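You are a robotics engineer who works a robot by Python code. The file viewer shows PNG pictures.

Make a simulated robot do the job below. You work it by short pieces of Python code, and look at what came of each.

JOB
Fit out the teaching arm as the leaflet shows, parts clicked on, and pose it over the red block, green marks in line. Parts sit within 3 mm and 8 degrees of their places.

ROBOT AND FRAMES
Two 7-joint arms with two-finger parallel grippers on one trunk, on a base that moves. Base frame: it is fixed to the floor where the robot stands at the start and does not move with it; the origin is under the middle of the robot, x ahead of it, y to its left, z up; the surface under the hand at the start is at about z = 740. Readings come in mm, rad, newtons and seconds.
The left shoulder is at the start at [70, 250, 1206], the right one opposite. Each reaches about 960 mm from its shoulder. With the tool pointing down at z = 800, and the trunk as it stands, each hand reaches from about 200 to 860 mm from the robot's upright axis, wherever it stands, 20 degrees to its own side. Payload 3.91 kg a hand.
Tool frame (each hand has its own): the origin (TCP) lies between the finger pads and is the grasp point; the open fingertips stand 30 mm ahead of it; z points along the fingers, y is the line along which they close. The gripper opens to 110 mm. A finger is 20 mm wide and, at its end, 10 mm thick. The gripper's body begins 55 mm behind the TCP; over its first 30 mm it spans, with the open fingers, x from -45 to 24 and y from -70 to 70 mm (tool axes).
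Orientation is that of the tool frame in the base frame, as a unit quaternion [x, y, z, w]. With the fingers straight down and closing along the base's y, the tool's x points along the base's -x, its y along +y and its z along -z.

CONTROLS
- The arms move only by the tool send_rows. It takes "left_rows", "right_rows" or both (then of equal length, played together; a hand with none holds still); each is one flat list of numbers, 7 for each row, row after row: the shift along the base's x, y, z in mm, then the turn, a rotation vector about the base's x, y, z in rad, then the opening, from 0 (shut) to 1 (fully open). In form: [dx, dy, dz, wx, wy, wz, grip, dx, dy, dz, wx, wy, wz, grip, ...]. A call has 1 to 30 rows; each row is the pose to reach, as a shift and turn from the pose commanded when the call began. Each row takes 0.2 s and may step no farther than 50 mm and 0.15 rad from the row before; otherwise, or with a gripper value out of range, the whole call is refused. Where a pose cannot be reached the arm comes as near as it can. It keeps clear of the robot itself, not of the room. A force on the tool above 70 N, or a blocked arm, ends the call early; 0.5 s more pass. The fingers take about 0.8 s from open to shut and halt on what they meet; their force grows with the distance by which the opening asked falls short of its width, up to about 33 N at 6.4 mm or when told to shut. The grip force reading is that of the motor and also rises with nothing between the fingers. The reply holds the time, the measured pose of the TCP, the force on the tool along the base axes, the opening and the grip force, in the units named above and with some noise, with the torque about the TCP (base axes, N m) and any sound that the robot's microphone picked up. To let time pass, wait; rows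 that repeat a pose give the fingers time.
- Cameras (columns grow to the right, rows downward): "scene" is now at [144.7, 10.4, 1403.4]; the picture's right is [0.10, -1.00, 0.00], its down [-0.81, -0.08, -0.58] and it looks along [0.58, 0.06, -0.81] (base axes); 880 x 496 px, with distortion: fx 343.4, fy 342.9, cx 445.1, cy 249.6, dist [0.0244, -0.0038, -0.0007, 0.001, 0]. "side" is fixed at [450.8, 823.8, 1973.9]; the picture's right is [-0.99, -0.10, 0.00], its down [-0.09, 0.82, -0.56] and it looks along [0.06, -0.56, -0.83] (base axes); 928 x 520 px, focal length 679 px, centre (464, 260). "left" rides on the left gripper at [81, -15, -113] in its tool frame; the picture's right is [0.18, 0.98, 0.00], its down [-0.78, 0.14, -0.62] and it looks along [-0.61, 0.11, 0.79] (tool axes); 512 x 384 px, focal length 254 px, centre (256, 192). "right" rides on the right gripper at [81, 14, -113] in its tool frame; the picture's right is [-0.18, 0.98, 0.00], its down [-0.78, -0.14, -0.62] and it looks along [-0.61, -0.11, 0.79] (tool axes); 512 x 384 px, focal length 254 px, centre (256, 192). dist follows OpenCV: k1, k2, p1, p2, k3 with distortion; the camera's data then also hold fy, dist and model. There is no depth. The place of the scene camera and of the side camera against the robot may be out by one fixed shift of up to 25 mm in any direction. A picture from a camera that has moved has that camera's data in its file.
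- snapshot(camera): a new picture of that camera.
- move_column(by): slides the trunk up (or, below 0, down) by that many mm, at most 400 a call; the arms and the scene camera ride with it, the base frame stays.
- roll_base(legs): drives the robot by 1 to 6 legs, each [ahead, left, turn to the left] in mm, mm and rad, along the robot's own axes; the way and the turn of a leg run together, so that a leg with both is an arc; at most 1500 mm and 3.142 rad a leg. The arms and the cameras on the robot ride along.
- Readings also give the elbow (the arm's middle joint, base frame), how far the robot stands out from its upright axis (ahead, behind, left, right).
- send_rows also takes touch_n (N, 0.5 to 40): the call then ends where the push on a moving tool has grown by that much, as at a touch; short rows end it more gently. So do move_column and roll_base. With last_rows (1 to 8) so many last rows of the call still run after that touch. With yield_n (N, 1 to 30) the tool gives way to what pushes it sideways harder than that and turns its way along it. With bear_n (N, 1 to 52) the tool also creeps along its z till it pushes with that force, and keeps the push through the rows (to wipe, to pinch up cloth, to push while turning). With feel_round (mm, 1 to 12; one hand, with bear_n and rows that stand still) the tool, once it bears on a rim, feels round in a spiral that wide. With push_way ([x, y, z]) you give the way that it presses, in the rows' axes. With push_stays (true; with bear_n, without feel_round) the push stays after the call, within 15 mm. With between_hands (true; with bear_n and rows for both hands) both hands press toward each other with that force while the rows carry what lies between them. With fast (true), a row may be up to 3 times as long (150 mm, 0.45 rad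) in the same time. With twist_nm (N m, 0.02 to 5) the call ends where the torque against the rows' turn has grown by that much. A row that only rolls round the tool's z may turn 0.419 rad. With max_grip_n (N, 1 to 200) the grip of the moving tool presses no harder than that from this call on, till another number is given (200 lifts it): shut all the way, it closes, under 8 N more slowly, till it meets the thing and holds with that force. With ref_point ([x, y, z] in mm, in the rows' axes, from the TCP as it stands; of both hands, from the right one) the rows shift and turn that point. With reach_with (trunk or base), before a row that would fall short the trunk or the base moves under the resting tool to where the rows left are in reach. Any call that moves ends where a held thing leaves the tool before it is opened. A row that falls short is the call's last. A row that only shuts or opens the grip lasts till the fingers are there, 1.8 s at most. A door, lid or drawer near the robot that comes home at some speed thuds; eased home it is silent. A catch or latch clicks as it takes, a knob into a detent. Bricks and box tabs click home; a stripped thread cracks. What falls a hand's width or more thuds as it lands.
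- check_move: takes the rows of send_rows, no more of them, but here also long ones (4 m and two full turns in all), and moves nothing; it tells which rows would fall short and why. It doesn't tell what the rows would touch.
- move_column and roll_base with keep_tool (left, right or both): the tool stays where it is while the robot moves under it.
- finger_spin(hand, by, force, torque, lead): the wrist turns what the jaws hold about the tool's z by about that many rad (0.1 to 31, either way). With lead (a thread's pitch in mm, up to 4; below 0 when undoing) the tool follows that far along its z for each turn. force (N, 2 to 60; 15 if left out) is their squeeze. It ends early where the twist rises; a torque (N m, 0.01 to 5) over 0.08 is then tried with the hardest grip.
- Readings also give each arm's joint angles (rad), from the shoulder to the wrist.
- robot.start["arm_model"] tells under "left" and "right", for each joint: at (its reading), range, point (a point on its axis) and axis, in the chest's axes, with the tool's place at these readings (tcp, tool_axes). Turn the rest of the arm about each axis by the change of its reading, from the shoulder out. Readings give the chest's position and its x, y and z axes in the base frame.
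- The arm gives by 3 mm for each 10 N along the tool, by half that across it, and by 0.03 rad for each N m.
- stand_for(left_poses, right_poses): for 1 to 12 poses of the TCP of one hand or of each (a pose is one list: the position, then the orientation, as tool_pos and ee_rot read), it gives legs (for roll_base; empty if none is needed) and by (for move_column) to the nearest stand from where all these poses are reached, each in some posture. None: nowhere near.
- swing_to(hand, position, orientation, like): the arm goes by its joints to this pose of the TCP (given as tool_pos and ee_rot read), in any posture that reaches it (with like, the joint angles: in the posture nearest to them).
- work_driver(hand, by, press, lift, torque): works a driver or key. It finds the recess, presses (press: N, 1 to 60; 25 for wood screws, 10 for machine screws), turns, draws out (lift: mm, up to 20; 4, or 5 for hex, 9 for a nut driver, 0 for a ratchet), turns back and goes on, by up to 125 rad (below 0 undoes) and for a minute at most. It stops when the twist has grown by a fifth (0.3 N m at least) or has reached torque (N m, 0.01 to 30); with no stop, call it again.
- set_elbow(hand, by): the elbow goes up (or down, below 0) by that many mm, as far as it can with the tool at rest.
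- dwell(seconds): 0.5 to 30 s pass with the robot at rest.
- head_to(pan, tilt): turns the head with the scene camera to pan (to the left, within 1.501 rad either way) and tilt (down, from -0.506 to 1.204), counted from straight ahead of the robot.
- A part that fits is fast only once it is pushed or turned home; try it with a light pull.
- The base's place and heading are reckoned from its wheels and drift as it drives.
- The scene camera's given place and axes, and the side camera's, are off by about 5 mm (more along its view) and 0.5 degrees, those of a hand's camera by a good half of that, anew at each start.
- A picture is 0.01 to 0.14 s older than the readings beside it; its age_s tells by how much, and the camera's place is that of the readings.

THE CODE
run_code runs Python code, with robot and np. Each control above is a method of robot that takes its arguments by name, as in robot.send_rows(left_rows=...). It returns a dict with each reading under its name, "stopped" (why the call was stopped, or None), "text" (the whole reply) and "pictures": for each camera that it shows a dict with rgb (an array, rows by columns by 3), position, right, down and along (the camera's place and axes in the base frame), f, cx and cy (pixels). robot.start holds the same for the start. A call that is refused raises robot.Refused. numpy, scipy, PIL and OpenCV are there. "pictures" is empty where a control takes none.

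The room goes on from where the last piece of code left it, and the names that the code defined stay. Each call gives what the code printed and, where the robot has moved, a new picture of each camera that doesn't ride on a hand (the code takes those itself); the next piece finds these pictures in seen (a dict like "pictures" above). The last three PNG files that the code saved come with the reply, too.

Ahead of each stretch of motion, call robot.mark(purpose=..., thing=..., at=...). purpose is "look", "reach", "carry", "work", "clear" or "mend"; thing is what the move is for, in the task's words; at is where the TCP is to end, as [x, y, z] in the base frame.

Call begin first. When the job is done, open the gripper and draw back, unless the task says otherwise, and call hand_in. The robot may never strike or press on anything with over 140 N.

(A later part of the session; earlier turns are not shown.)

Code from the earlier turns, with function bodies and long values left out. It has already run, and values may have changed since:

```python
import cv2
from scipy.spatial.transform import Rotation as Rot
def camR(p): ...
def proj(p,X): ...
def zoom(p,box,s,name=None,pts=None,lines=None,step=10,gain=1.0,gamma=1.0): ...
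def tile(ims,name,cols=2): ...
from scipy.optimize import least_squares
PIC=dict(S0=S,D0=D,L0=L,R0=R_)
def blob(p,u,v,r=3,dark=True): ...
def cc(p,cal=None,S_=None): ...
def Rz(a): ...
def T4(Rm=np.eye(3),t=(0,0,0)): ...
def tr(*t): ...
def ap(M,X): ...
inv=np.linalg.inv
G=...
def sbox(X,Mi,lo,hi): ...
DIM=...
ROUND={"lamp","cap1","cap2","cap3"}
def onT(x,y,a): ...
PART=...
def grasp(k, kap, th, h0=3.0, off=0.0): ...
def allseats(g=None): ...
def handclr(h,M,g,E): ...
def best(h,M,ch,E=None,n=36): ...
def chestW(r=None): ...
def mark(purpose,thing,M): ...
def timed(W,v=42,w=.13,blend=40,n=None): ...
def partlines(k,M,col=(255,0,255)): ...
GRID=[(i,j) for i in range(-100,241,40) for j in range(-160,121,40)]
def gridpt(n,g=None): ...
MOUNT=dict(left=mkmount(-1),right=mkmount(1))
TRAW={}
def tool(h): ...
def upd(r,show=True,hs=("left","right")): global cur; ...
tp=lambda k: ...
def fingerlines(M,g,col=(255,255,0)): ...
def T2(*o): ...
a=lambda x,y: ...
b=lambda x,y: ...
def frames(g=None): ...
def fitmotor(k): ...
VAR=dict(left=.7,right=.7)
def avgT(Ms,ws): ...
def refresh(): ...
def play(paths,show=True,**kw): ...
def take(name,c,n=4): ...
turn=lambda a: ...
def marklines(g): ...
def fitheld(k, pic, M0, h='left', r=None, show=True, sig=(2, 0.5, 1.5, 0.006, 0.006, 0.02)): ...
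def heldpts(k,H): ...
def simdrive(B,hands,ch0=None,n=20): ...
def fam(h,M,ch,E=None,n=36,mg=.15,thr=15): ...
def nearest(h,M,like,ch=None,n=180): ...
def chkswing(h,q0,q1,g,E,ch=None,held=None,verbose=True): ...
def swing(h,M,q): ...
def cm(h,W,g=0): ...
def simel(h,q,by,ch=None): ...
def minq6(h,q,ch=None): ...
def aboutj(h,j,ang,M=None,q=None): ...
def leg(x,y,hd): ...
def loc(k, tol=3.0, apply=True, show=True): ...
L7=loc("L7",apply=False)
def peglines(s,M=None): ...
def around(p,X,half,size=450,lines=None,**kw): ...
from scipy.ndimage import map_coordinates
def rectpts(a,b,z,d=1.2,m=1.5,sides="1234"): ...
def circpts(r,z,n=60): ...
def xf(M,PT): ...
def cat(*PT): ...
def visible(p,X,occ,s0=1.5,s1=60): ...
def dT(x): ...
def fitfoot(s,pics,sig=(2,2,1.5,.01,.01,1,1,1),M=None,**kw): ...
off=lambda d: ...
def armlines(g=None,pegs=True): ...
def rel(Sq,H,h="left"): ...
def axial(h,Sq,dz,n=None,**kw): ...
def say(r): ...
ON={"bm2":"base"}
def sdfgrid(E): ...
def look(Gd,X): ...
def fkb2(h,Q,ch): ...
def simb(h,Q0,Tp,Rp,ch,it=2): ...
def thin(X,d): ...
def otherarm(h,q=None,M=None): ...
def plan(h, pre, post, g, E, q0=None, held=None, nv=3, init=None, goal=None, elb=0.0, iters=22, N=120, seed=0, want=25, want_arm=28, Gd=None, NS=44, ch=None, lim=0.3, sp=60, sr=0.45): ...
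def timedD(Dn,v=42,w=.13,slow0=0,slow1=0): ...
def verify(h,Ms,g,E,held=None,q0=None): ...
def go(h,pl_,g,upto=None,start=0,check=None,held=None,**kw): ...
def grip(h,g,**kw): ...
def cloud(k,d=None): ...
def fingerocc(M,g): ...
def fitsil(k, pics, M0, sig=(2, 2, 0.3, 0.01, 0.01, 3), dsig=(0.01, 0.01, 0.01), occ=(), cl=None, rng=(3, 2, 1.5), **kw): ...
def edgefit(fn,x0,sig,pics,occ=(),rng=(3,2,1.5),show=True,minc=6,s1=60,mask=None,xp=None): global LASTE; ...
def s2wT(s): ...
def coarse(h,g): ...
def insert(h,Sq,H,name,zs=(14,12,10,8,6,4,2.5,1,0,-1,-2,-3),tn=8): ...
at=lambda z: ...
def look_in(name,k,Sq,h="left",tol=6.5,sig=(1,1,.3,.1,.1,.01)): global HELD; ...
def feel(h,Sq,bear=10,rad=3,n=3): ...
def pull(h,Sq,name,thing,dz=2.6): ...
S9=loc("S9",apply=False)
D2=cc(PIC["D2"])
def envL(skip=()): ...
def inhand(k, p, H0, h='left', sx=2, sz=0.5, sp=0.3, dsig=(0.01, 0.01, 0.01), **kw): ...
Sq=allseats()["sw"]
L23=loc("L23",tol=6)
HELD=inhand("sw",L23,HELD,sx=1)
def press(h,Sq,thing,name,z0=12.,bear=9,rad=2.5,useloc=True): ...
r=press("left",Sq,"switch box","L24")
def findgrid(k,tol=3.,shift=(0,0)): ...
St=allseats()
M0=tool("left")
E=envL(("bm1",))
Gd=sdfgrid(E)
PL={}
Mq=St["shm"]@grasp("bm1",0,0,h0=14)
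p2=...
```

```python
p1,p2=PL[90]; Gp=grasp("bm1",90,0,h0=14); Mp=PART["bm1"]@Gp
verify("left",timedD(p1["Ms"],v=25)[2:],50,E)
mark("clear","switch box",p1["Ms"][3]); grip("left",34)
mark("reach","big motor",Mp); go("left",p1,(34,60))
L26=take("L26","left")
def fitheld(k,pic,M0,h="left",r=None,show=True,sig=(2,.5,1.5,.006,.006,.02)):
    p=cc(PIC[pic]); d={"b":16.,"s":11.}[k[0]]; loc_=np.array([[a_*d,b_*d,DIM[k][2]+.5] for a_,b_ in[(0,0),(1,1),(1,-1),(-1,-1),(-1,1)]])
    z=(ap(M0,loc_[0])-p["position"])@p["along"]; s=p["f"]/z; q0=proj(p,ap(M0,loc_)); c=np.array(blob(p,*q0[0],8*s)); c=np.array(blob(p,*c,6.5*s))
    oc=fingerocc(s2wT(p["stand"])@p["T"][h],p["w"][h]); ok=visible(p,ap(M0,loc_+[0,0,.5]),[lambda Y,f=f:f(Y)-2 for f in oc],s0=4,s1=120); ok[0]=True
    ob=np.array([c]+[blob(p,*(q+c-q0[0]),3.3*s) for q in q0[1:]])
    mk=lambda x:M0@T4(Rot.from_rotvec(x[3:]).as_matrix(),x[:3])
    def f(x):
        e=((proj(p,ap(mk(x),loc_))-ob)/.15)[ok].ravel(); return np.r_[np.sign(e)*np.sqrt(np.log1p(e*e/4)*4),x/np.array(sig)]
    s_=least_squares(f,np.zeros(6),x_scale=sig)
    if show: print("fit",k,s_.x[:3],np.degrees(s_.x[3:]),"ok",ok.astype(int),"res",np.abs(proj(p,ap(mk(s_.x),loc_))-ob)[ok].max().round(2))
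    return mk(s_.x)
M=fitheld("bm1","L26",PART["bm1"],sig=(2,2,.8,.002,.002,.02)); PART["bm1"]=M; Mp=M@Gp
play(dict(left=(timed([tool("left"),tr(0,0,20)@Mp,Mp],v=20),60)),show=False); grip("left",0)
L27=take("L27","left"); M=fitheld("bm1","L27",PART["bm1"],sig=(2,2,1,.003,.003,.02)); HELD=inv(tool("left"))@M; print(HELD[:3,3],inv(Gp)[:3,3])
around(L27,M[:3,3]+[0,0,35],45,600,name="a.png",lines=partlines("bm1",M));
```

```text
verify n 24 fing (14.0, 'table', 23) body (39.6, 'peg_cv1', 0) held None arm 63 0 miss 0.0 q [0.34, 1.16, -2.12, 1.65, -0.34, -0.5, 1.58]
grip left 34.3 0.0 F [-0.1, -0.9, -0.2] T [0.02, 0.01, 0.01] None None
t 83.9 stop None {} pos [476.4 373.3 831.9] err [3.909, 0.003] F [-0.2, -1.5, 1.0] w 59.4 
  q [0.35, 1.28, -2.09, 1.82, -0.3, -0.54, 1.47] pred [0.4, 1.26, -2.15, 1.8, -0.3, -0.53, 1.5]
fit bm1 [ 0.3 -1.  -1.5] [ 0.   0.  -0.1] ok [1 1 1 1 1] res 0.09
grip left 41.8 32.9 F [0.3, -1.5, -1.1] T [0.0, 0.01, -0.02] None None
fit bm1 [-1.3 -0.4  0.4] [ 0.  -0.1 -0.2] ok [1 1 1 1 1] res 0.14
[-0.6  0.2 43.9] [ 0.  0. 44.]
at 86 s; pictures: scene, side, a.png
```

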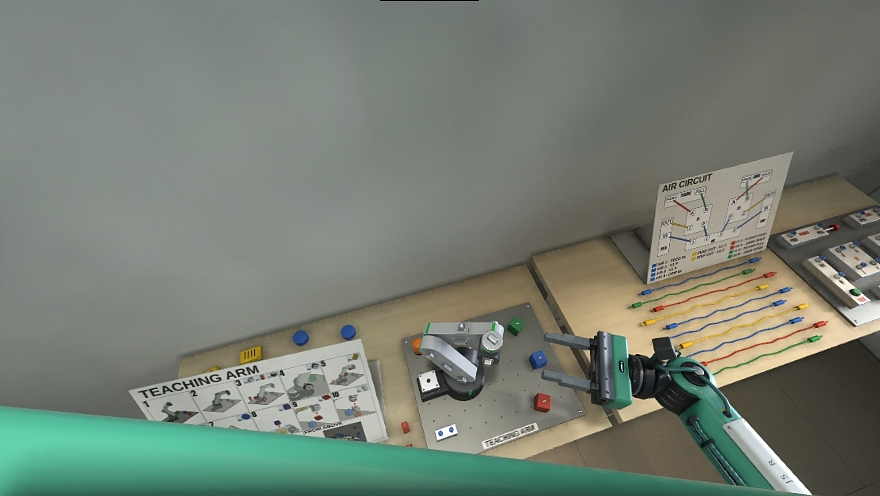

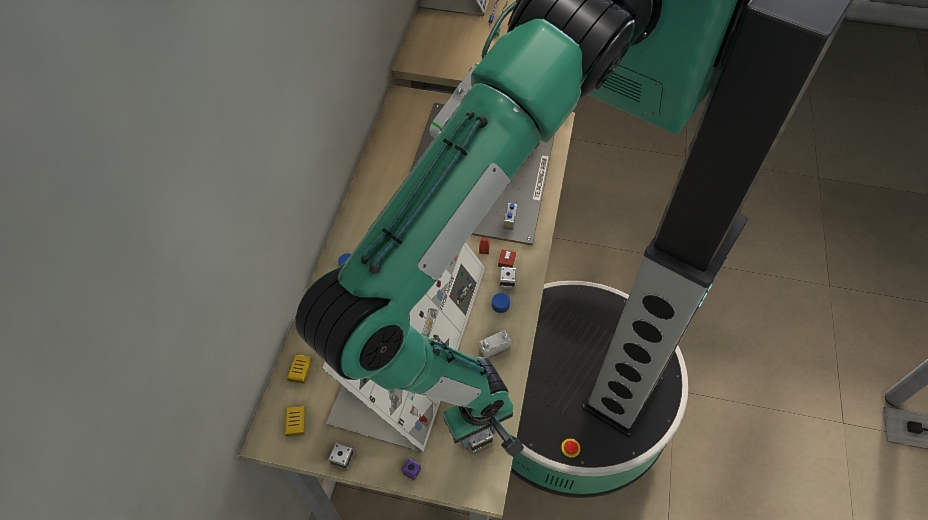

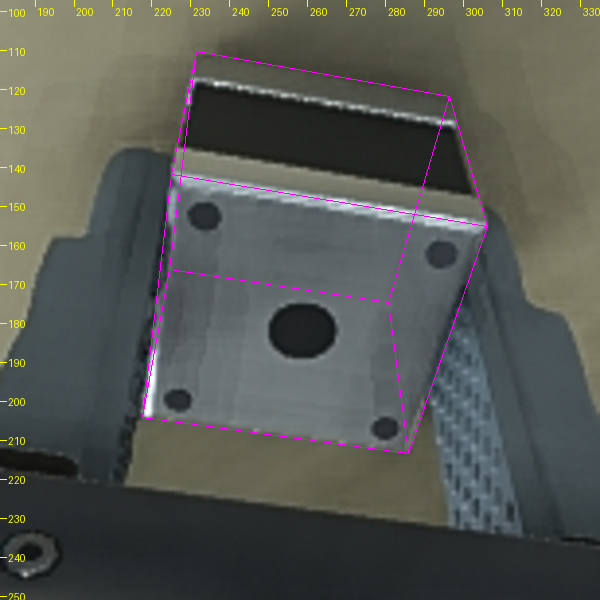

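```python
St=allseats(); Sq=St["shm"]@T4(Rz(-90)); Mq=Sq@inv(HELD); M0=tool("left"); hp=heldpts("bm1",HELD)
p2=plan("left",[M0,tr(0,0,50)@M0],[Mq@tr(0,0,-62),Mq@tr(0,0,-16)],42,E,Gd=Gd,held=hp,init=dict(via=[(440,250,890),(410,100,900),(400,-50,890)]),iters=30,want=30)
verify("left",timedD(p2["Ms"],v=25)[3:],42,E,hp)
mark("carry","big motor",Mq); go("left",p2,0)
take("L28","left"); L28=loc("L28",tol=6); R28=take("R28","right")
zoom(L28,(60,0,460,260),3.6,"a.png",lines=partlines("bm1",tool("left")@HELD)+armlines(),step=20,gamma=.8);
```

```text
{'c': 7.0, 'hand': 31, 'short': 0, 'arm': 64, 'armend': 64, 'self': 51, 'lim': 0.3, 'j': 6, 'err': 0.9, 'Lq': 3.4, 'Lt': 604, 'La': 2.8, 'minq6': 0.52} elbow by 0 q [0.27, 0.17, -1.93, 1.18, -1.28, -1.64, -0.41]
verify n 29 fing (19.0, 'tur', 28) body (21.1, 'sw', 28) held (6.0, 'peg_shm', 28) arm 64 28 miss 0.2 q [0.26, 0.17, -1.92, 1.18, -1.28, -1.63, -0.41]
t 92.8 stop None {} pos [ 437.2 -142.7  858.8] err [1.455, 0.003] F [0.4, 0.2, -2.0] w 41.8 
  q [0.21, 0.19, -1.96, 1.22, -1.33, -1.7, -0.44] pred [0.21, 0.18, -1.95, 1.2, -1.32, -1.7, -0.43]
loc L28 n 2 dx [0. 0. 0.] dr [0. 0. 0.] rms 0.0
at 93 s; pictures: scene, side, a.png
```

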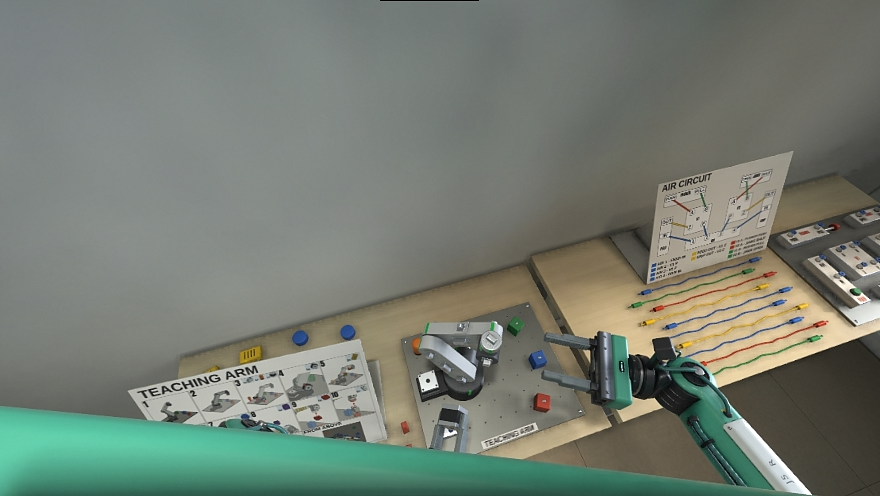

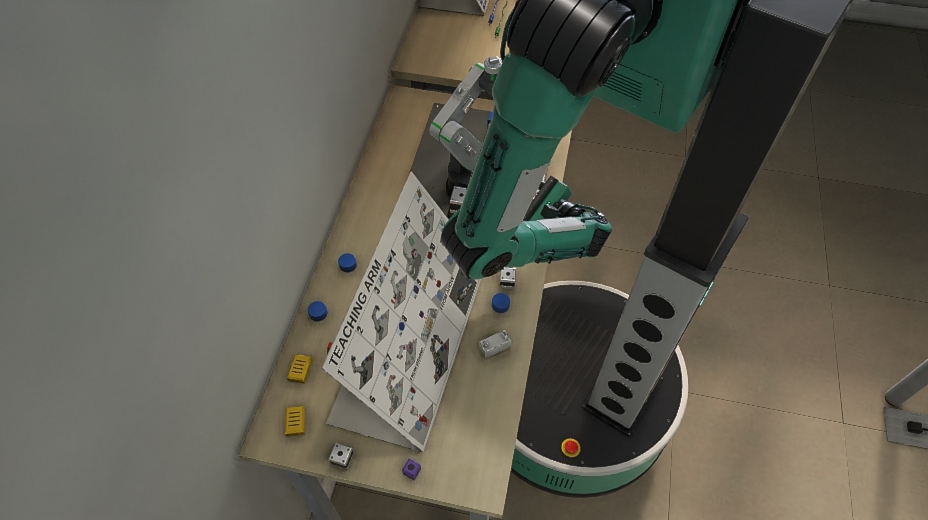

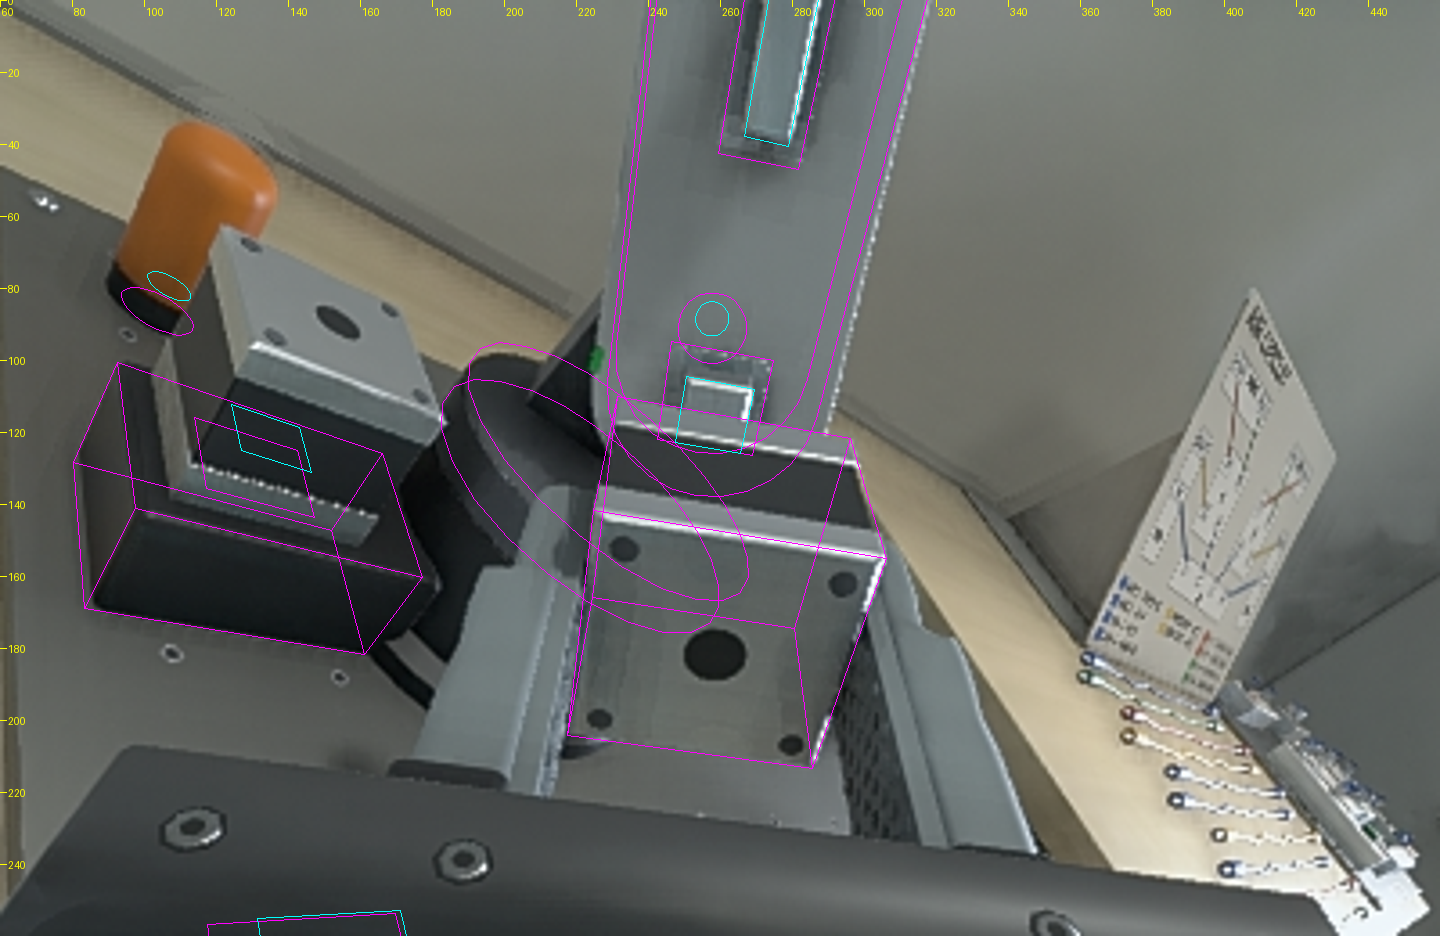

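```python
def findmot(k,tol):
    p=cc(PIC[k]); out=[]; g=p["rgb"].astype(float).mean(2)
    for m in ON:
        if m[:2] not in("bm","sm"): continue
        d={"b":16.,"s":11.}[m[0]]; M=PART[m]; Xs=ap(M,[[a_*d,b_*d,DIM[m][2]+.5] for a_,b_ in[(0,0),(1,1),(1,-1),(-1,-1),(-1,1)]])
        for i,X in enumerate(Xs):
            v=p["position"]-X; z=-v@p["along"]; cs=v@M[:3,2]/np.linalg.norm(v)
            if z<60 or cs<.3: continue
            u,w=proj(p,X)[0]; s=p["f"]/z; r=(7 if i==0 else 3.2)*s
            if r<2.5 or not(r+8<u<g.shape[1]-r-8 and r+8<w<g.shape[0]-r-8): continue
            if p["cam"] in TRAW and not visible(p,X[None],fingerocc(s2wT(p["stand"])@p["T"][p["cam"]],p["w"][p["cam"]]),s1=np.linalg.norm(v)-20)[0]: continue
            uu,vv=blob(p,u,w,r); th=np.linspace(0,6.28,16); ring=map_coordinates(g,[vv-.5+np.sin(th)*r*.9,uu-.5+np.cos(th)*r*.9],order=1)
            if np.hypot(uu-u,vv-w)<tol and g[int(vv),int(uu)]<.72*np.percentile(ring,15): out.append((X,uu,vv))
    return out
def loc(k,tol=6.,apply=True,show=True,sp=1.2):
    p=PIC[k]; c=p["cam"]; x=np.zeros(6); n=0; e=np.zeros(1); M0=T4(camR(p),p["position"]); PIC["_t"]=q=dict(p)
    def setq(x):
        M=M0@T4(Rot.from_rotvec(x[3:]).as_matrix(),x[:3]); q["position"]=M[:3,3]; q["right"],q["down"],q["along"]=M[:3,:3].T; return M
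    for tl in(tol,1.5):
        setq(x); o=[(gridpt(a[1]),a[2],a[3]) for a in findgrid("_t",tl)]+findmot("_t",tl); n=len(o)
        if n<3: break
        X=np.array([a[0] for a in o]); ob=np.array([a[1:] for a in o])
        def f(x):
            setq(x); e=((proj(cc(q),X)-ob)/.25).ravel(); return np.r_[np.sign(e)*np.sqrt(np.log1p(e*e/4)*4),x/([sp]*3+[.002]*3)]
        s=least_squares(f,x,x_scale=[1,1,1,.002,.002,.002]); x=s.x; setq(x); e=proj(cc(q),X)-ob
    if n>=3:
        M=setq(x); p["position"]=M[:3,3]; p["right"],p["down"],p["along"]=M[:3,:3].T
        if c in TRAW:
            p["T"]=dict(p.get("T",{})); p["T"][c]=M@inv(MOUNT[c])
            if apply: TRAW[c]=p["T"][c]; VAR[c]=.1
    if show: print("loc",k,"n",n,"dx",x[:3],"dr",x[3:]*1e3,"rms",round(float(np.sqrt((e**2).mean())),2))
    return cc(p)
L16=cc(PIC["L16"]); PART["bm2"]=allseats()["base"]@tr(0,0,.7); PART["bm2"]=fitheld("bm2","L16",PART["bm2"],sig=(.5,.5,.7,.002,.002,.005))
L28=loc("L28"); L9,L10,L11,L23=[cc(PIC[k]) for k in("L9","L10","L11","L23")]
Mh=tool("left")@HELD; occ=[lambda Y,Mi=inv(Mh):sbox(Y,Mi,(-22,-22,-1),(22,22,43))]
M,x=fitfoot("shm",[L9,L7,L10,L11,L28],sig=(2,2,2,.5,.5,2,1,1),rng=(2.5,1.5,1.2),occ=occ,minc=3)
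tile([around(p,M[:3,3],26,400,lines=peglines("shm",M),gamma=.8) for p in(L9,L10,L11,L28)],"a.png",4)
```

```text
fit bm2 [-0.2 -0.  -0.3] [0. 0. 0.] ok [1 1 1 1 1] res 0.08
loc L28 n 7 dx [-0.8  0.7  0.4] dr [-0.8  0.1 -0.3] rms 0.09
edge [-1.64, 0.7, -0.23, -0.1, 0.09, 0.18, -0.05, -0.11] +- [0.33, 0.05, 0.26, 0.43, 0.48, 0.41, 0.49, 0.12] n [38, 29, 60, 61, 39] med 0.2
at 93 s; pictures: a.png
```

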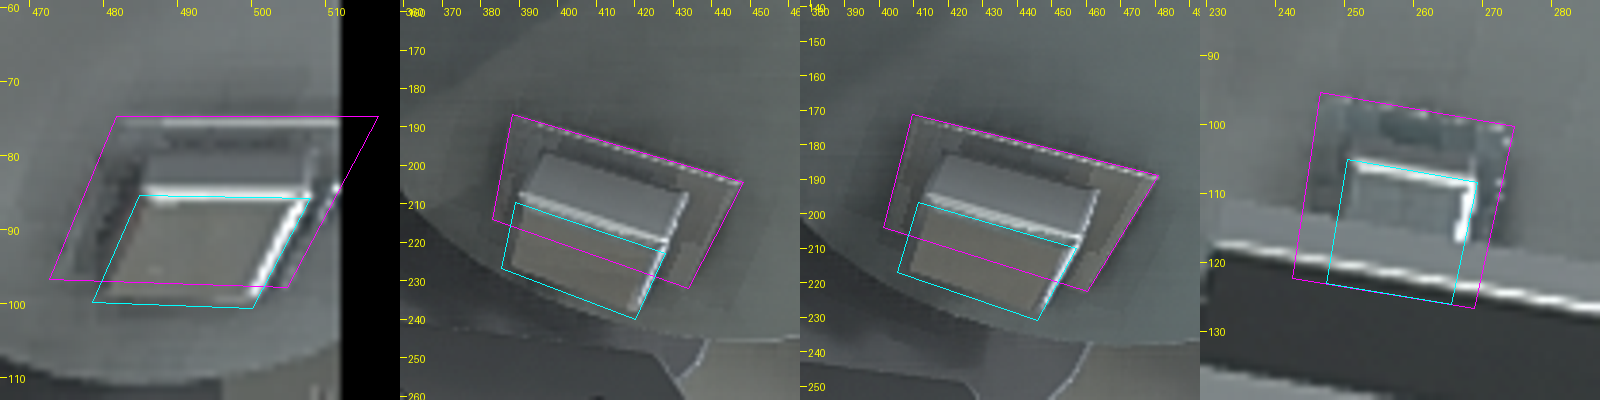

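```python
G.update(hs=109.7,ph=9.2,ur=28.); Sq=M@T4(Rz(-90))
Mh=fitheld("bm1","L28",tool("left")@HELD,sig=(1,1,1,.01,.004,.004)); HELD=inv(tool("left"))@Mh
at=lambda z:Sq@tr(0,0,z)@inv(HELD); mark("carry","big motor",at(1))
play(dict(left=(timed([tool("left"),at(35),at(16)],v=18),0)),show=False)
take("L29","left"); L29=loc("L29"); rel(Sq,HELD)
r=press("left",Sq,"big motor","L30")
if r.get("heard"): pull("left",Sq,"L31","big motor",2.2)
zoom(cc(PIC["L30"]),(60,0,460,260),3,"a.png",lines=partlines("bm1",tool("left")@HELD)+armlines(),step=20,gamma=.8);
```

```text
fit bm1 [-0.1  0.1  0.1] [ 0.1 -0.   0.1] ok [1 1 1 1 1] res 0.2
loc L29 n 5 dx [ 0.6  0.6 -0.7] dr [-0.6  0.2 -0.1] rms 0.06
  in seat [ 0.9  0.4 16.9] [ 0.1 -0.1 -0.1] F [-1.6 -1.5  0.6] T [-0.03, 0.02, 0.0]
{'left_mean force': [-2.84, 2.85, -1.41], 'right_mean force': [0.35, 0.25, -0.25], 'the left tool went since the first touch': [0.5, -0.6, 0.3], 'heard': 'snap', 'stopped in row 2 (left hand)': 'it sank and bears again, or is held from two sides; the commanded pose is now the measured one'} 97.0 stopped in row 2 (left hand): it sank and bears again, or is held from two sides; the commanded pose is now the measured one
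  in seat [-0.1  0.3  1.2] [ 0.3 -0.   0.2] F [-0.9 -2.3  2. ] T [0.06, -0.05, 0.02]
t 97.5 heard None stop 
  in seat [-0.   0.5  1.4] [ 0.3 -0.   0.3] F [-1.4 -3.2 -1.8] T [0.01, -0.02, 0.05]
at 98 s; pictures: scene, side, a.png
```

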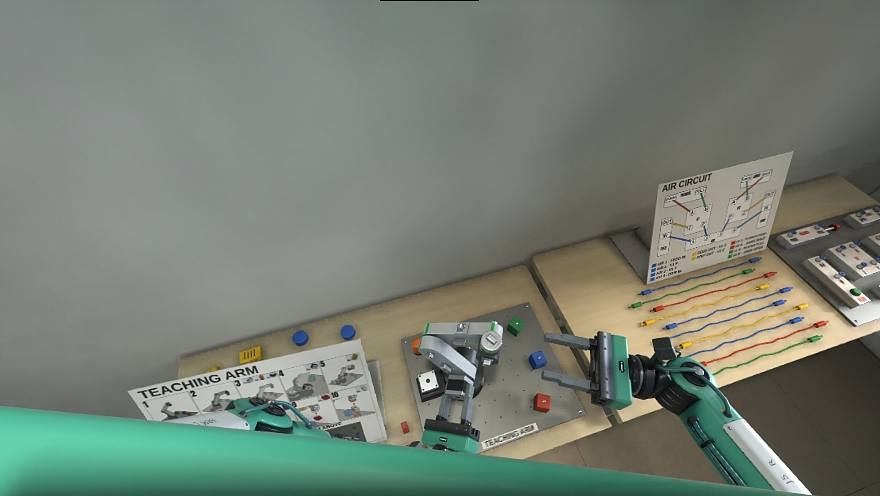

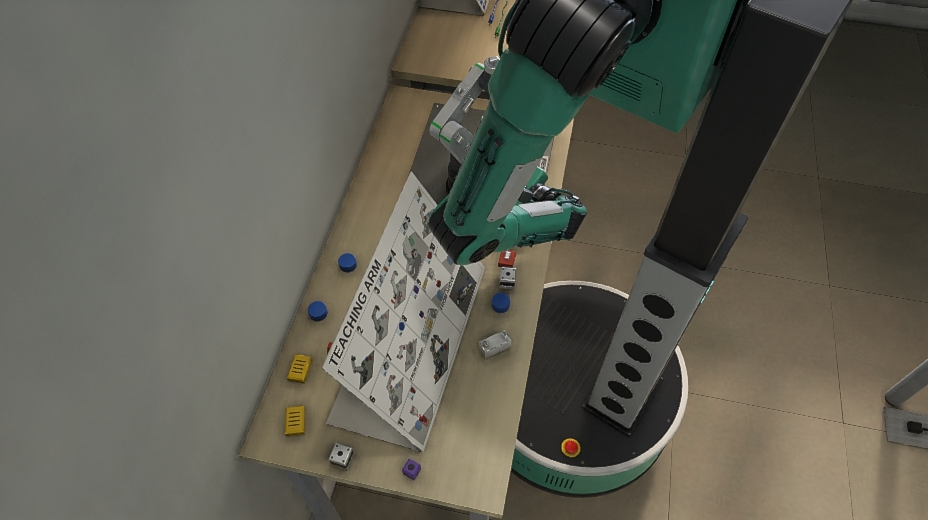

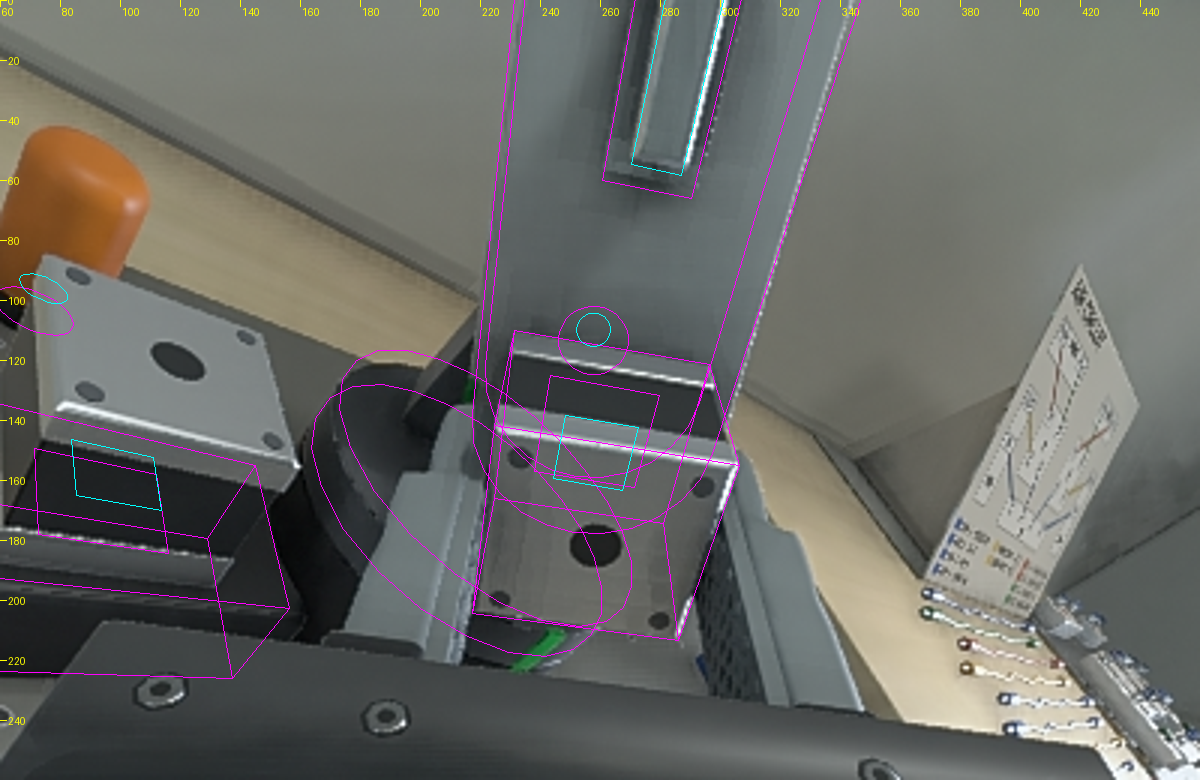

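```python
pull("left",Sq,"L31","big motor",1.6)
Mh=fitheld("bm1","L31",tool("left")@HELD,sig=(1,1,1,.01,.004,.004)); PART["bm1"]=Mh; ON["bm1"]="shm"
DIM.update(y1=(52,33.5,12),y2=(52,33.5,12))
St=allseats(); M0=tool("left"); E=envL(("y1",)); Gd=sdfgrid(E)
for th in(6,9,12,15):
    Mp=PART["y1"]@grasp("y1",90,th,h0=2.5); print(th,[(handclr("left",tr(0,0,z)@Mp,64,E)[1],int(best("left",tr(0,0,z)@Mp,chestW(),E,72)[0])) for z in(0,25)])
th=11; Gp=grasp("y1",90,th,h0=2.5); Mp=PART["y1"]@Gp; PL={}
for nm,via in dict(right=[(480,-100,1050),(700,-80,1100),(770,-30,880),(800,150,820)],top=[(430,-50,1000),(600,100,1150),(770,230,1100),(800,270,900)],left=[(430,100,900),(520,480,950),(760,560,900),(820,400,820)]).items():
    print(nm); PL[nm]=plan("left",[M0,M0@tr(0,0,-42)],[tr(0,0,25)@Mp,Mp],62,E,Gd=Gd,nv=4,init=dict(via=via),iters=40,want=26,want_arm=26,sp=40,sr=.35,NS=56)
```

```text
t 98.1 heard None stop 
  in seat [-0.   0.5  1.4] [ 0.3 -0.   0.3] F [-2.7 -1.3 -5.7] T [-0.02, -0.03, 0.05]
fit bm1 [ 0.   0.1 -0. ] [ 0.2 -0.   0. ] ok [1 1 1 1 1] res 2.65
6 [((14.2, 'wall'), 17), ((14.2, 'wall'), 18)]
9 [((19.3, 'wall'), 25), ((19.3, 'wall'), 26)]
12 [((24.4, 'wall'), 32), ((24.4, 'wall'), 26)]
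15 [((29.7, 'wall'), 23), ((29.7, 'wall'), 18)]
right
{'c': 16.0, 'hand': 13, 'short': 13, 'arm': 26, 'armend': 26, 'self': 82, 'lim': 0.3, 'j': 6, 'err': 0.9, 'Lq': 5.8, 'Lt': 911, 'La': 4.1, 'minq6': 0.28} elbow by 0 q [0.81, 0.98, -2.08, 1.2, 0.88, -0.28, 1.4]
top
{'c': 15.6, 'hand': 17, 'short': 8, 'arm': 26, 'armend': 26, 'self': 86, 'lim': 0.3, 'j': 4, 'err': 3.2, 'Lq': 6.7, 'Lt': 874, 'La': 4.9, 'minq6': 0.28} elbow by 0 q [0.8, 0.99, -2.06, 1.2, 0.89, -0.28, 1.39]
left
{'c': 12.6, 'hand': 17, 'short': 2, 'arm': 26, 'armend': 26, 'self': 60, 'lim': 0.31, 'j': 3, 'err': 1.7, 'Lq': 6.2, 'Lt': 1183, 'La': 3.4, 'minq6': 0.28} elbow by 0 q [0.79, 0.99, -2.06, 1.2, 0.89, -0.28, 1.38]
at 98 s; pictures: scene, side
```

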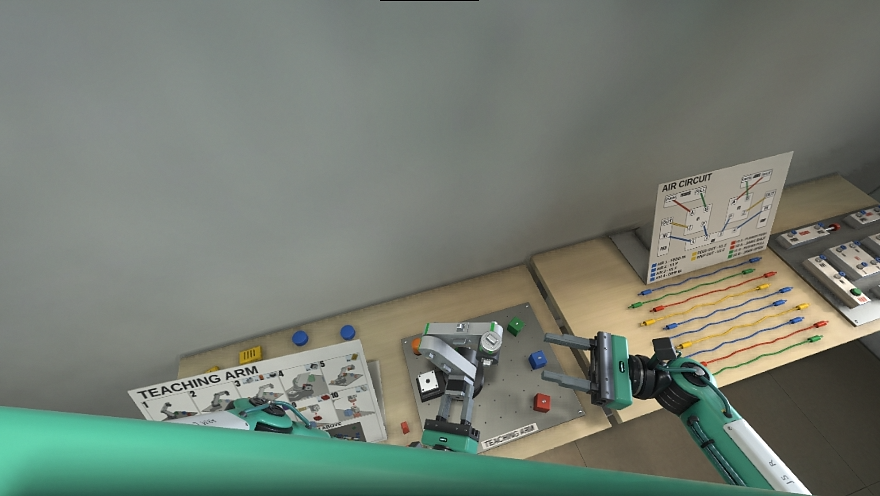

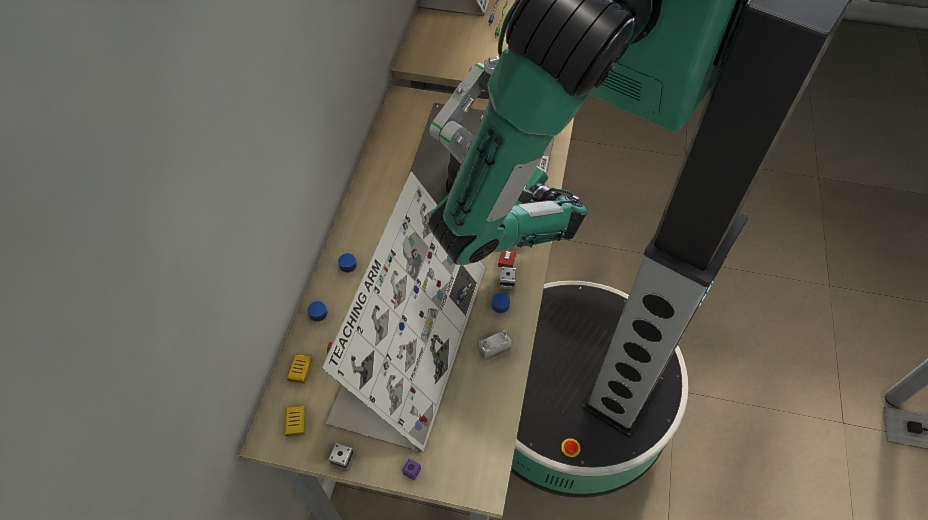

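```python
p1=PL["left"]; verify("left",timedD(p1["Ms"],v=20,w=.08)[3:],62,E)
print(np.array([M[:3,3] for M in p1["Ms"][::6]]).round(0).tolist())
```

```text
verify n 62 fing (2.5, 'table', 61) body (22.7, 'wall', 59) held None arm 25 51 miss 0.2 q [0.8, 0.99, -2.06, 1.2, 0.89, -0.28, 1.39]
[[487.0, -180.0, 857.0], [449.0, -123.0, 862.0], [485.0, 27.0, 891.0], [519.0, 208.0, 927.0], [564.0, 361.0, 943.0], [673.0, 459.0, 921.0], [790.0, 506.0, 876.0], [838.0, 510.0, 837.0], [839.0, 439.0, 819.0], [829.0, 312.0, 815.0], [825.0, 272.0, 774.0]]
at 98 s; pictures: none, as the robot has not moved
```

```python
mark("clear","big motor",p1["Ms"][3]); grip("left",52)
mark("reach","yellow cover",Mp); go("left",p1,(52,68),v=40)
L32=take("L32","left")
M,d=fitsil("y1",[L32],PART["y1"],sig=(2,2,.3,.01,.01,3),dsig=(1,1,1)); print(d)
zoom(L32,(60,0,460,250),3.4,"a.png",lines=partlines("y1",M)+partlines("y2",PART["y2"])+partlines("f2",PART["f2"]),step=20,gamma=.8);
```

```text
grip left 51.8 0.1 F [-0.5, 0.1, -0.2] T [0.01, -0.01, -0.01] None None
t 108.3 stop None {} pos [823.7 273.  800.1] err [2.022, 0.003] F [-0.2, 0.0, -0.7] w 67.7 
  q [0.77, 1.08, -1.94, 1.33, 0.84, -0.37, 1.35] pred [0.83, 1.05, -2.05, 1.29, 0.87, -0.33, 1.38]
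edge [0.87, -0.81, -0.0, 0.0, -0.0, -0.21, 0.6, -1.77, -0.45] +- [0.13, 0.37, 0.3, 0.01, 0.01, 0.35, 0.31, 0.61, 0.69] n [146] med 0.2
[52.6 31.7 11.6]
at 108 s; pictures: scene, side, a.png
```

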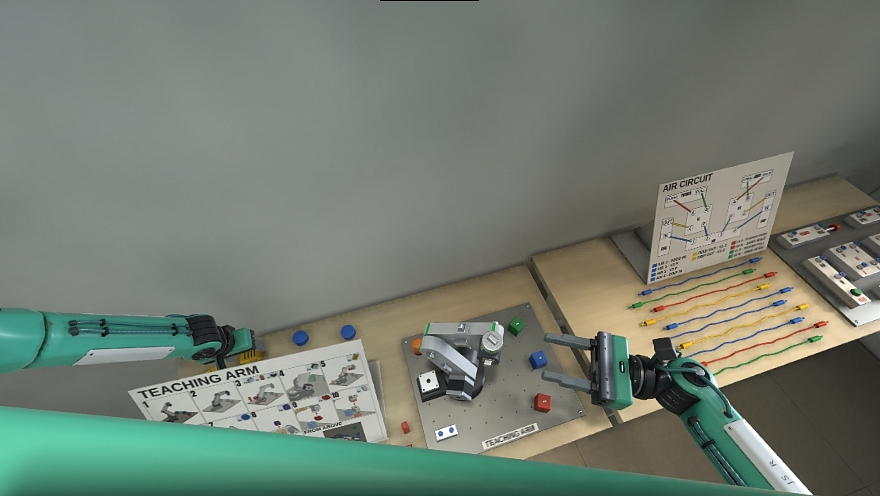

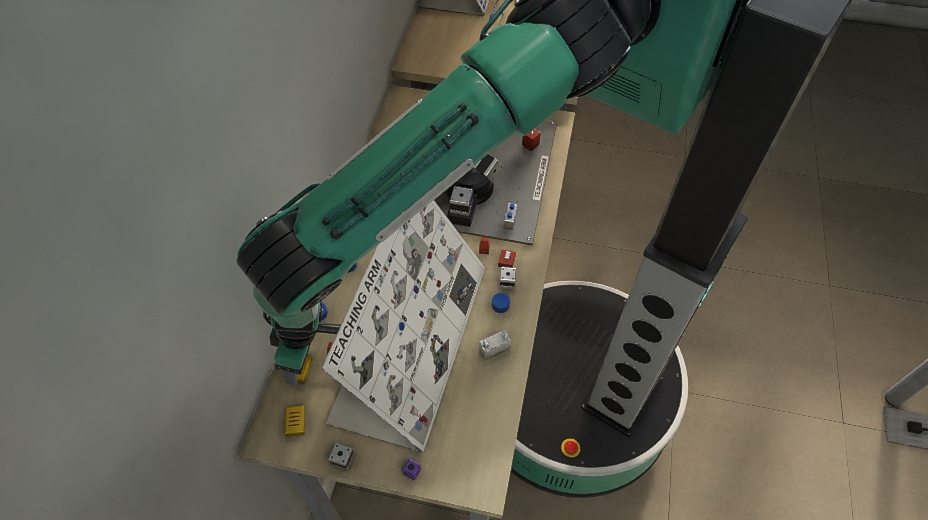

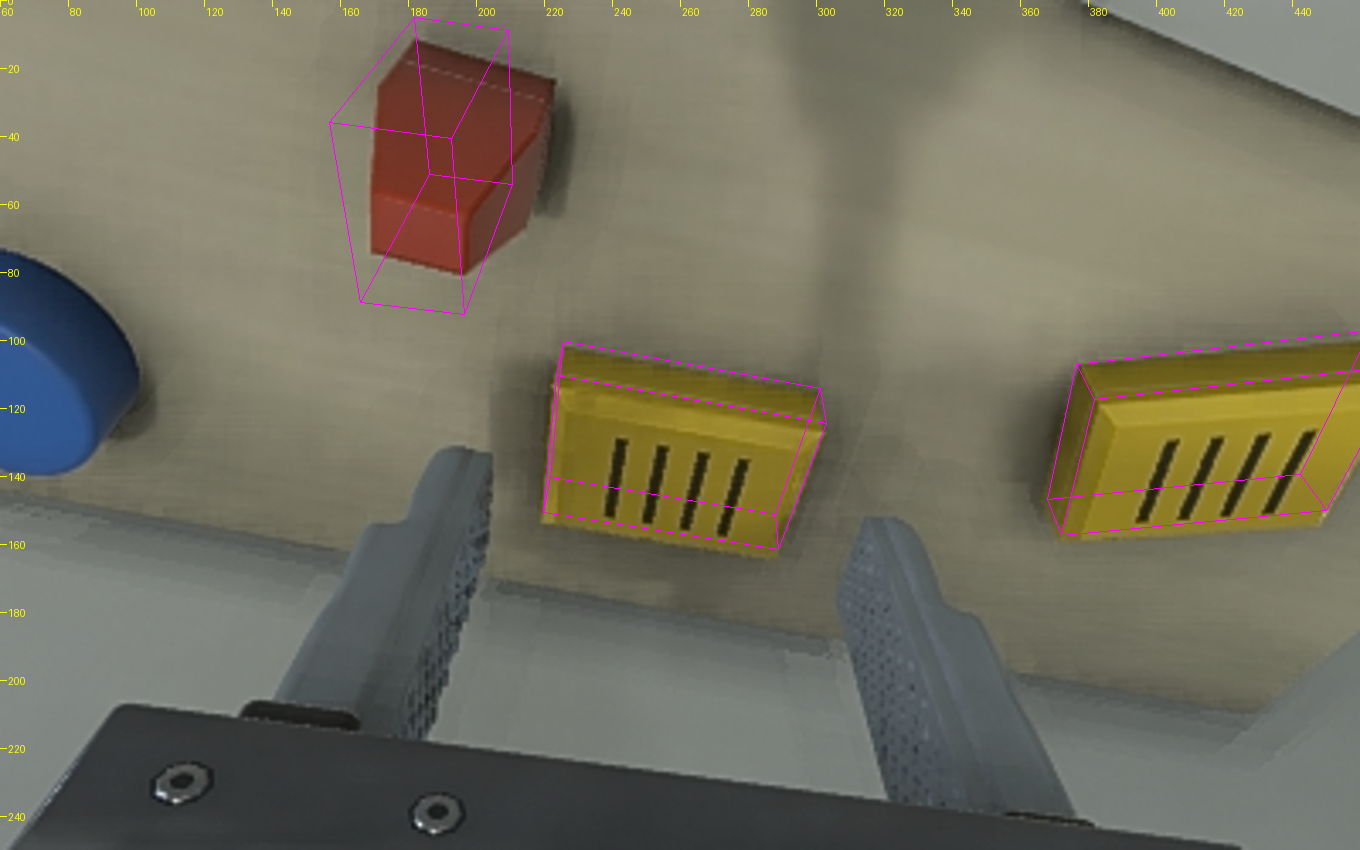

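```python
def cloud(k,d=None):
    d=DIM[k] if d is None else d; rc=lambda a,b,z:[[x*a/2,y*b/2,z] for x in(-1,1) for y in(-1,1)]
    if k=="lamp": return np.concatenate([circpts(d[0]/2,0,72)[0]]+[circpts(d[0]/2-7+7*np.cos(a),d[2]-7+7*np.sin(a),72)[0] for a in np.linspace(0,1.57,6)])
    if k in ROUND: return np.concatenate([circpts(d[0]/2,z,72)[0] for z in(0,d[2]-1)]+[circpts(d[0]/2-1,d[2],72)[0]])
    if k in("y1","y2"): return np.array(rc(d[0],d[1],0)+rc(d[0],d[1],d[2]-3)+rc(d[0]-8,d[1]-8,d[2]))
    if k=="pur": return np.array(rc(d[0],d[1],0)+rc(d[0],d[1],d[2]-2)+rc(d[0]-4,d[1]-4,d[2]))
    return np.array(rc(d[0],d[1],0)+rc(d[0],d[1],d[2]))
DIM.update(y1=(52,34,16),y2=(52,34,16)); PART["y1"]=M@tr(0,-.8,0)
M,d=fitsil("y1",[L32,D2,S9],PART["y1"],sig=(2,2,.3,.01,.01,3),dsig=(1,1,1.5),rng=(1.5,1.2)); print(d)
M2,d2=fitsil("y2",[L32,D2],PART["y2"],sig=(2,2,.3,.01,.01,3),dsig=(1,1,1.5),rng=(2,1.2)); print(d2)
def covlines(k,M):
    d=DIM[k]; sq=lambda a_,b_,z:ap(M,[[-a_/2,-b_/2,z],[a_/2,-b_/2,z],[a_/2,b_/2,z],[-a_/2,b_/2,z],[-a_/2,-b_/2,z]])
    return [sq(d[0],d[1],0),sq(d[0],d[1],d[2]-3),sq(d[0]-8,d[1]-8,d[2])]+[(ap(M,[[x,-10,d[2]],[x,10,d[2]]]),(0,255,255)) for x in(-12,-4,4,12)]
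tile([around(L32,M[:3,3]+[0,0,10],38,700,lines=covlines("y1",M)),around(L32,M2[:3,3]+[0,0,10],42,700,lines=covlines("y2",M2))],"a.png")
```

```text
edge [-0.31, -0.1, 0.06, 0.0, -0.0, 0.01, -0.28, -0.39, 1.1] +- [0.1, 0.31, 0.28, 0.01, 0.01, 0.3, 0.25, 0.53, 0.6] n [190, 41, 46] med 0.24
[51.7 33.6 17.1]
edge [-0.52, -0.96, -0.06, -0.0, -0.0, -2.45, -0.19, -0.55, 1.17] +- [0.16, 0.21, 0.25, 0.01, 0.01, 0.28, 0.22, 0.25, 0.28] n [214, 67] med 0.18
[51.8 33.4 17.2]
at 108 s; pictures: a.png
```

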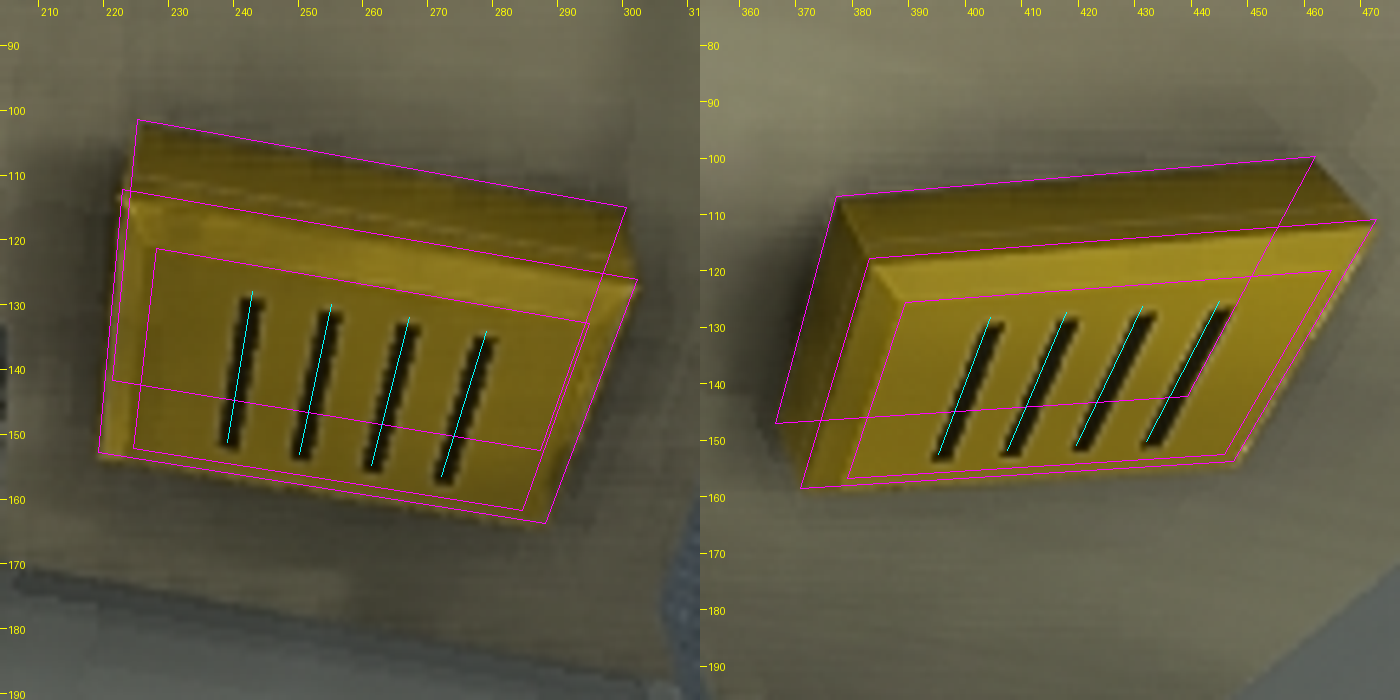

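```python
DIM.update(y1=(51.8,33.6,17.2),y2=(51.8,33.6,17.2)); PART["y1"]=M; PART["y2"]=M2; PART["f2"]=onT(774,235,95)
Gp=grasp("y1",90,11,h0=3); Mp=M@Gp
r=play(dict(left=(timed([tool("left"),tr(0,0,12)@Mp,Mp],v=12),66)),show=False); print(r["left_wrist_force"]); grip("left",0)
L33=take("L33","left"); HELD=inhand("y1",L33,inv(Gp),sz=1)
around(L33,(tool("left")@HELD)[:3,3]+[0,0,10],40,600,name="a.png",lines=covlines("y1",tool("left")@HELD));
```

```text
[-0.2, 0.4, 0.2]
grip left 51.0 33.1 F [0.1, -0.2, -0.8] T [0.01, 0.02, -0.02] None None
edge [0.05, 0.12, 1.0, -0.02, -0.02, -0.05, 0.0, 0.0, 0.0] +- [0.12, 0.29, 0.33, 0.28, 0.1, 0.14, 0.01, 0.01, 0.01] n [158] med 0.2
held [ 2.5  0.  33.5] was [ 2.6  0.  34.5] dim [51.8 33.6 17.2]
at 111 s; pictures: scene, side, a.png
```

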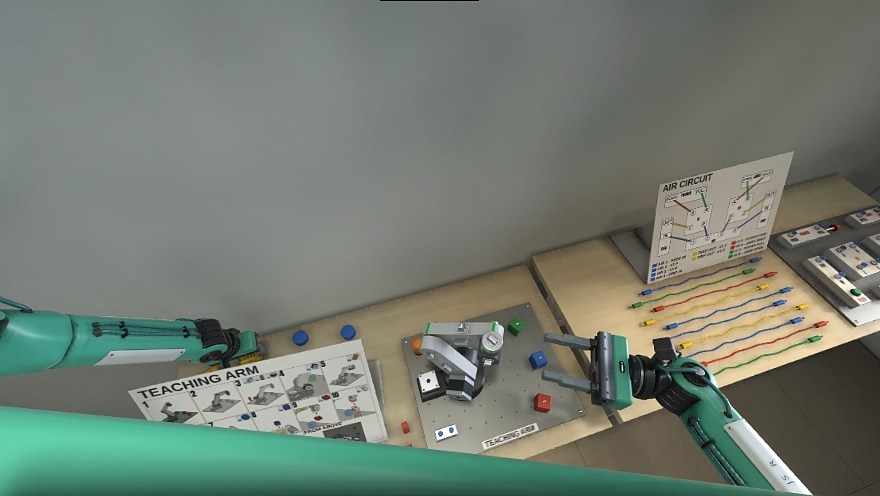

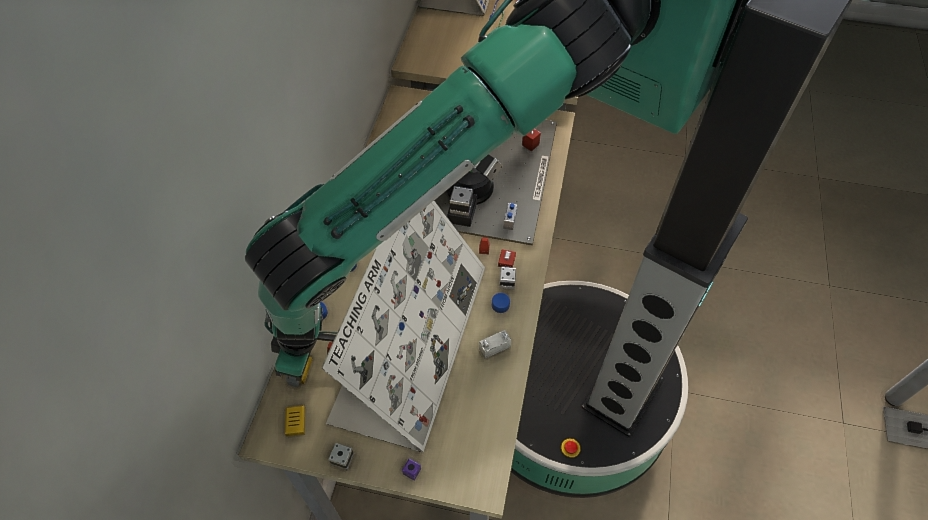

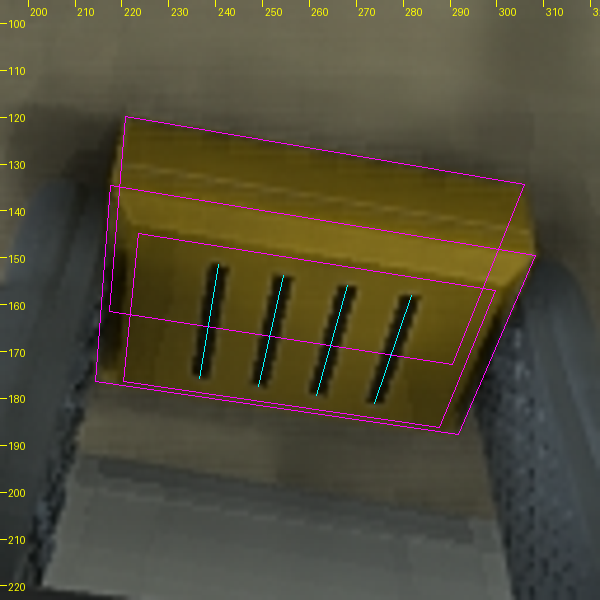

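```python
St=allseats(); M0=tool("left"); hp=heldpts("y1",HELD); PL={}
for s in(0,180):
    Mq=St["cv1"]@T4(Rz(s))@inv(HELD); ax_=St["cv1"][:3,2]; print(s,handclr("left",Mq,57,envL(("y1","peg_cv1"))))
    PL[s]=plan("left",[M0,tr(0,0,28)@M0],[tr(*(ax_*60))@Mq,tr(*(ax_*16))@Mq],52,E,Gd=Gd,held=hp,nv=4,init=dict(via=[(830,450,830),(740,540,900),(520,430,950),(430,80,920)]),iters=40,want=26,want_arm=26,sp=35,sr=.35,NS=56)
```

```text
0 ((2.0, 'up'), (30.4, 'bm1'))
{'c': 11.8, 'hand': 23, 'short': 3, 'arm': 26, 'armend': 93, 'self': 52, 'lim': 0.31, 'j': 6, 'err': 2.0, 'Lq': 5.2, 'Lt': 1138, 'La': 2.6, 'minq6': 0.33} elbow by 0 q [0.38, 0.35, -1.99, 1.43, -1.42, -1.59, 1.11]
180 ((2.0, 'up'), (30.3, 'bm1'))
{'c': 11.4, 'hand': 23, 'short': 3, 'arm': 26, 'armend': 136, 'self': 52, 'lim': 0.34, 'j': 6, 'err': 1.6, 'Lq': 4.3, 'Lt': 1160, 'La': 2.6, 'minq6': 0.03} elbow by 0 q [0.17, 0.3, -1.68, 1.5, 1.84, 1.61, 0.91]
at 111 s; pictures: none, as the robot has not moved
```

```python
p2=PL[0]; verify("left",timedD(p2["Ms"],v=20,w=.08)[3:],52,E,hp)
Sq=St["cv1"]; Mq=Sq@inv(HELD)
mark("carry","yellow cover",Mq); go("left",p2,0,v=40)
take("L34","left"); L34=loc("L34"); R34=take("R34","right")
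zoom(L34,(40,0,500,260),3.2,"a.png",lines=covlines("y1",tool("left")@HELD)+armlines(),step=20,gamma=.8);
```

```text
verify n 57 fing (7.8, 'bm1', 56) body (21.4, 'wall', 0) held (6.0, 'peg_cv1', 56) arm 25 14 miss 0.2 q [0.38, 0.35, -1.99, 1.43, -1.41, -1.59, 1.11]
t 118.6 stop None {} pos [ 470.4 -121.   915. ] err [0.367, 0.001] F [0.1, -0.1, -0.7] w 51.0 
  q [0.31, 0.37, -1.99, 1.46, -1.49, -1.64, 1.08] pred [0.32, 0.36, -2.02, 1.45, -1.46, -1.65, 1.09]
loc L34 n 9 dx [-1.7  0.5 -1.9] dr [-0.4 -0.7 -1.3] rms 0.16
at 119 s; pictures: scene, side, a.png
```

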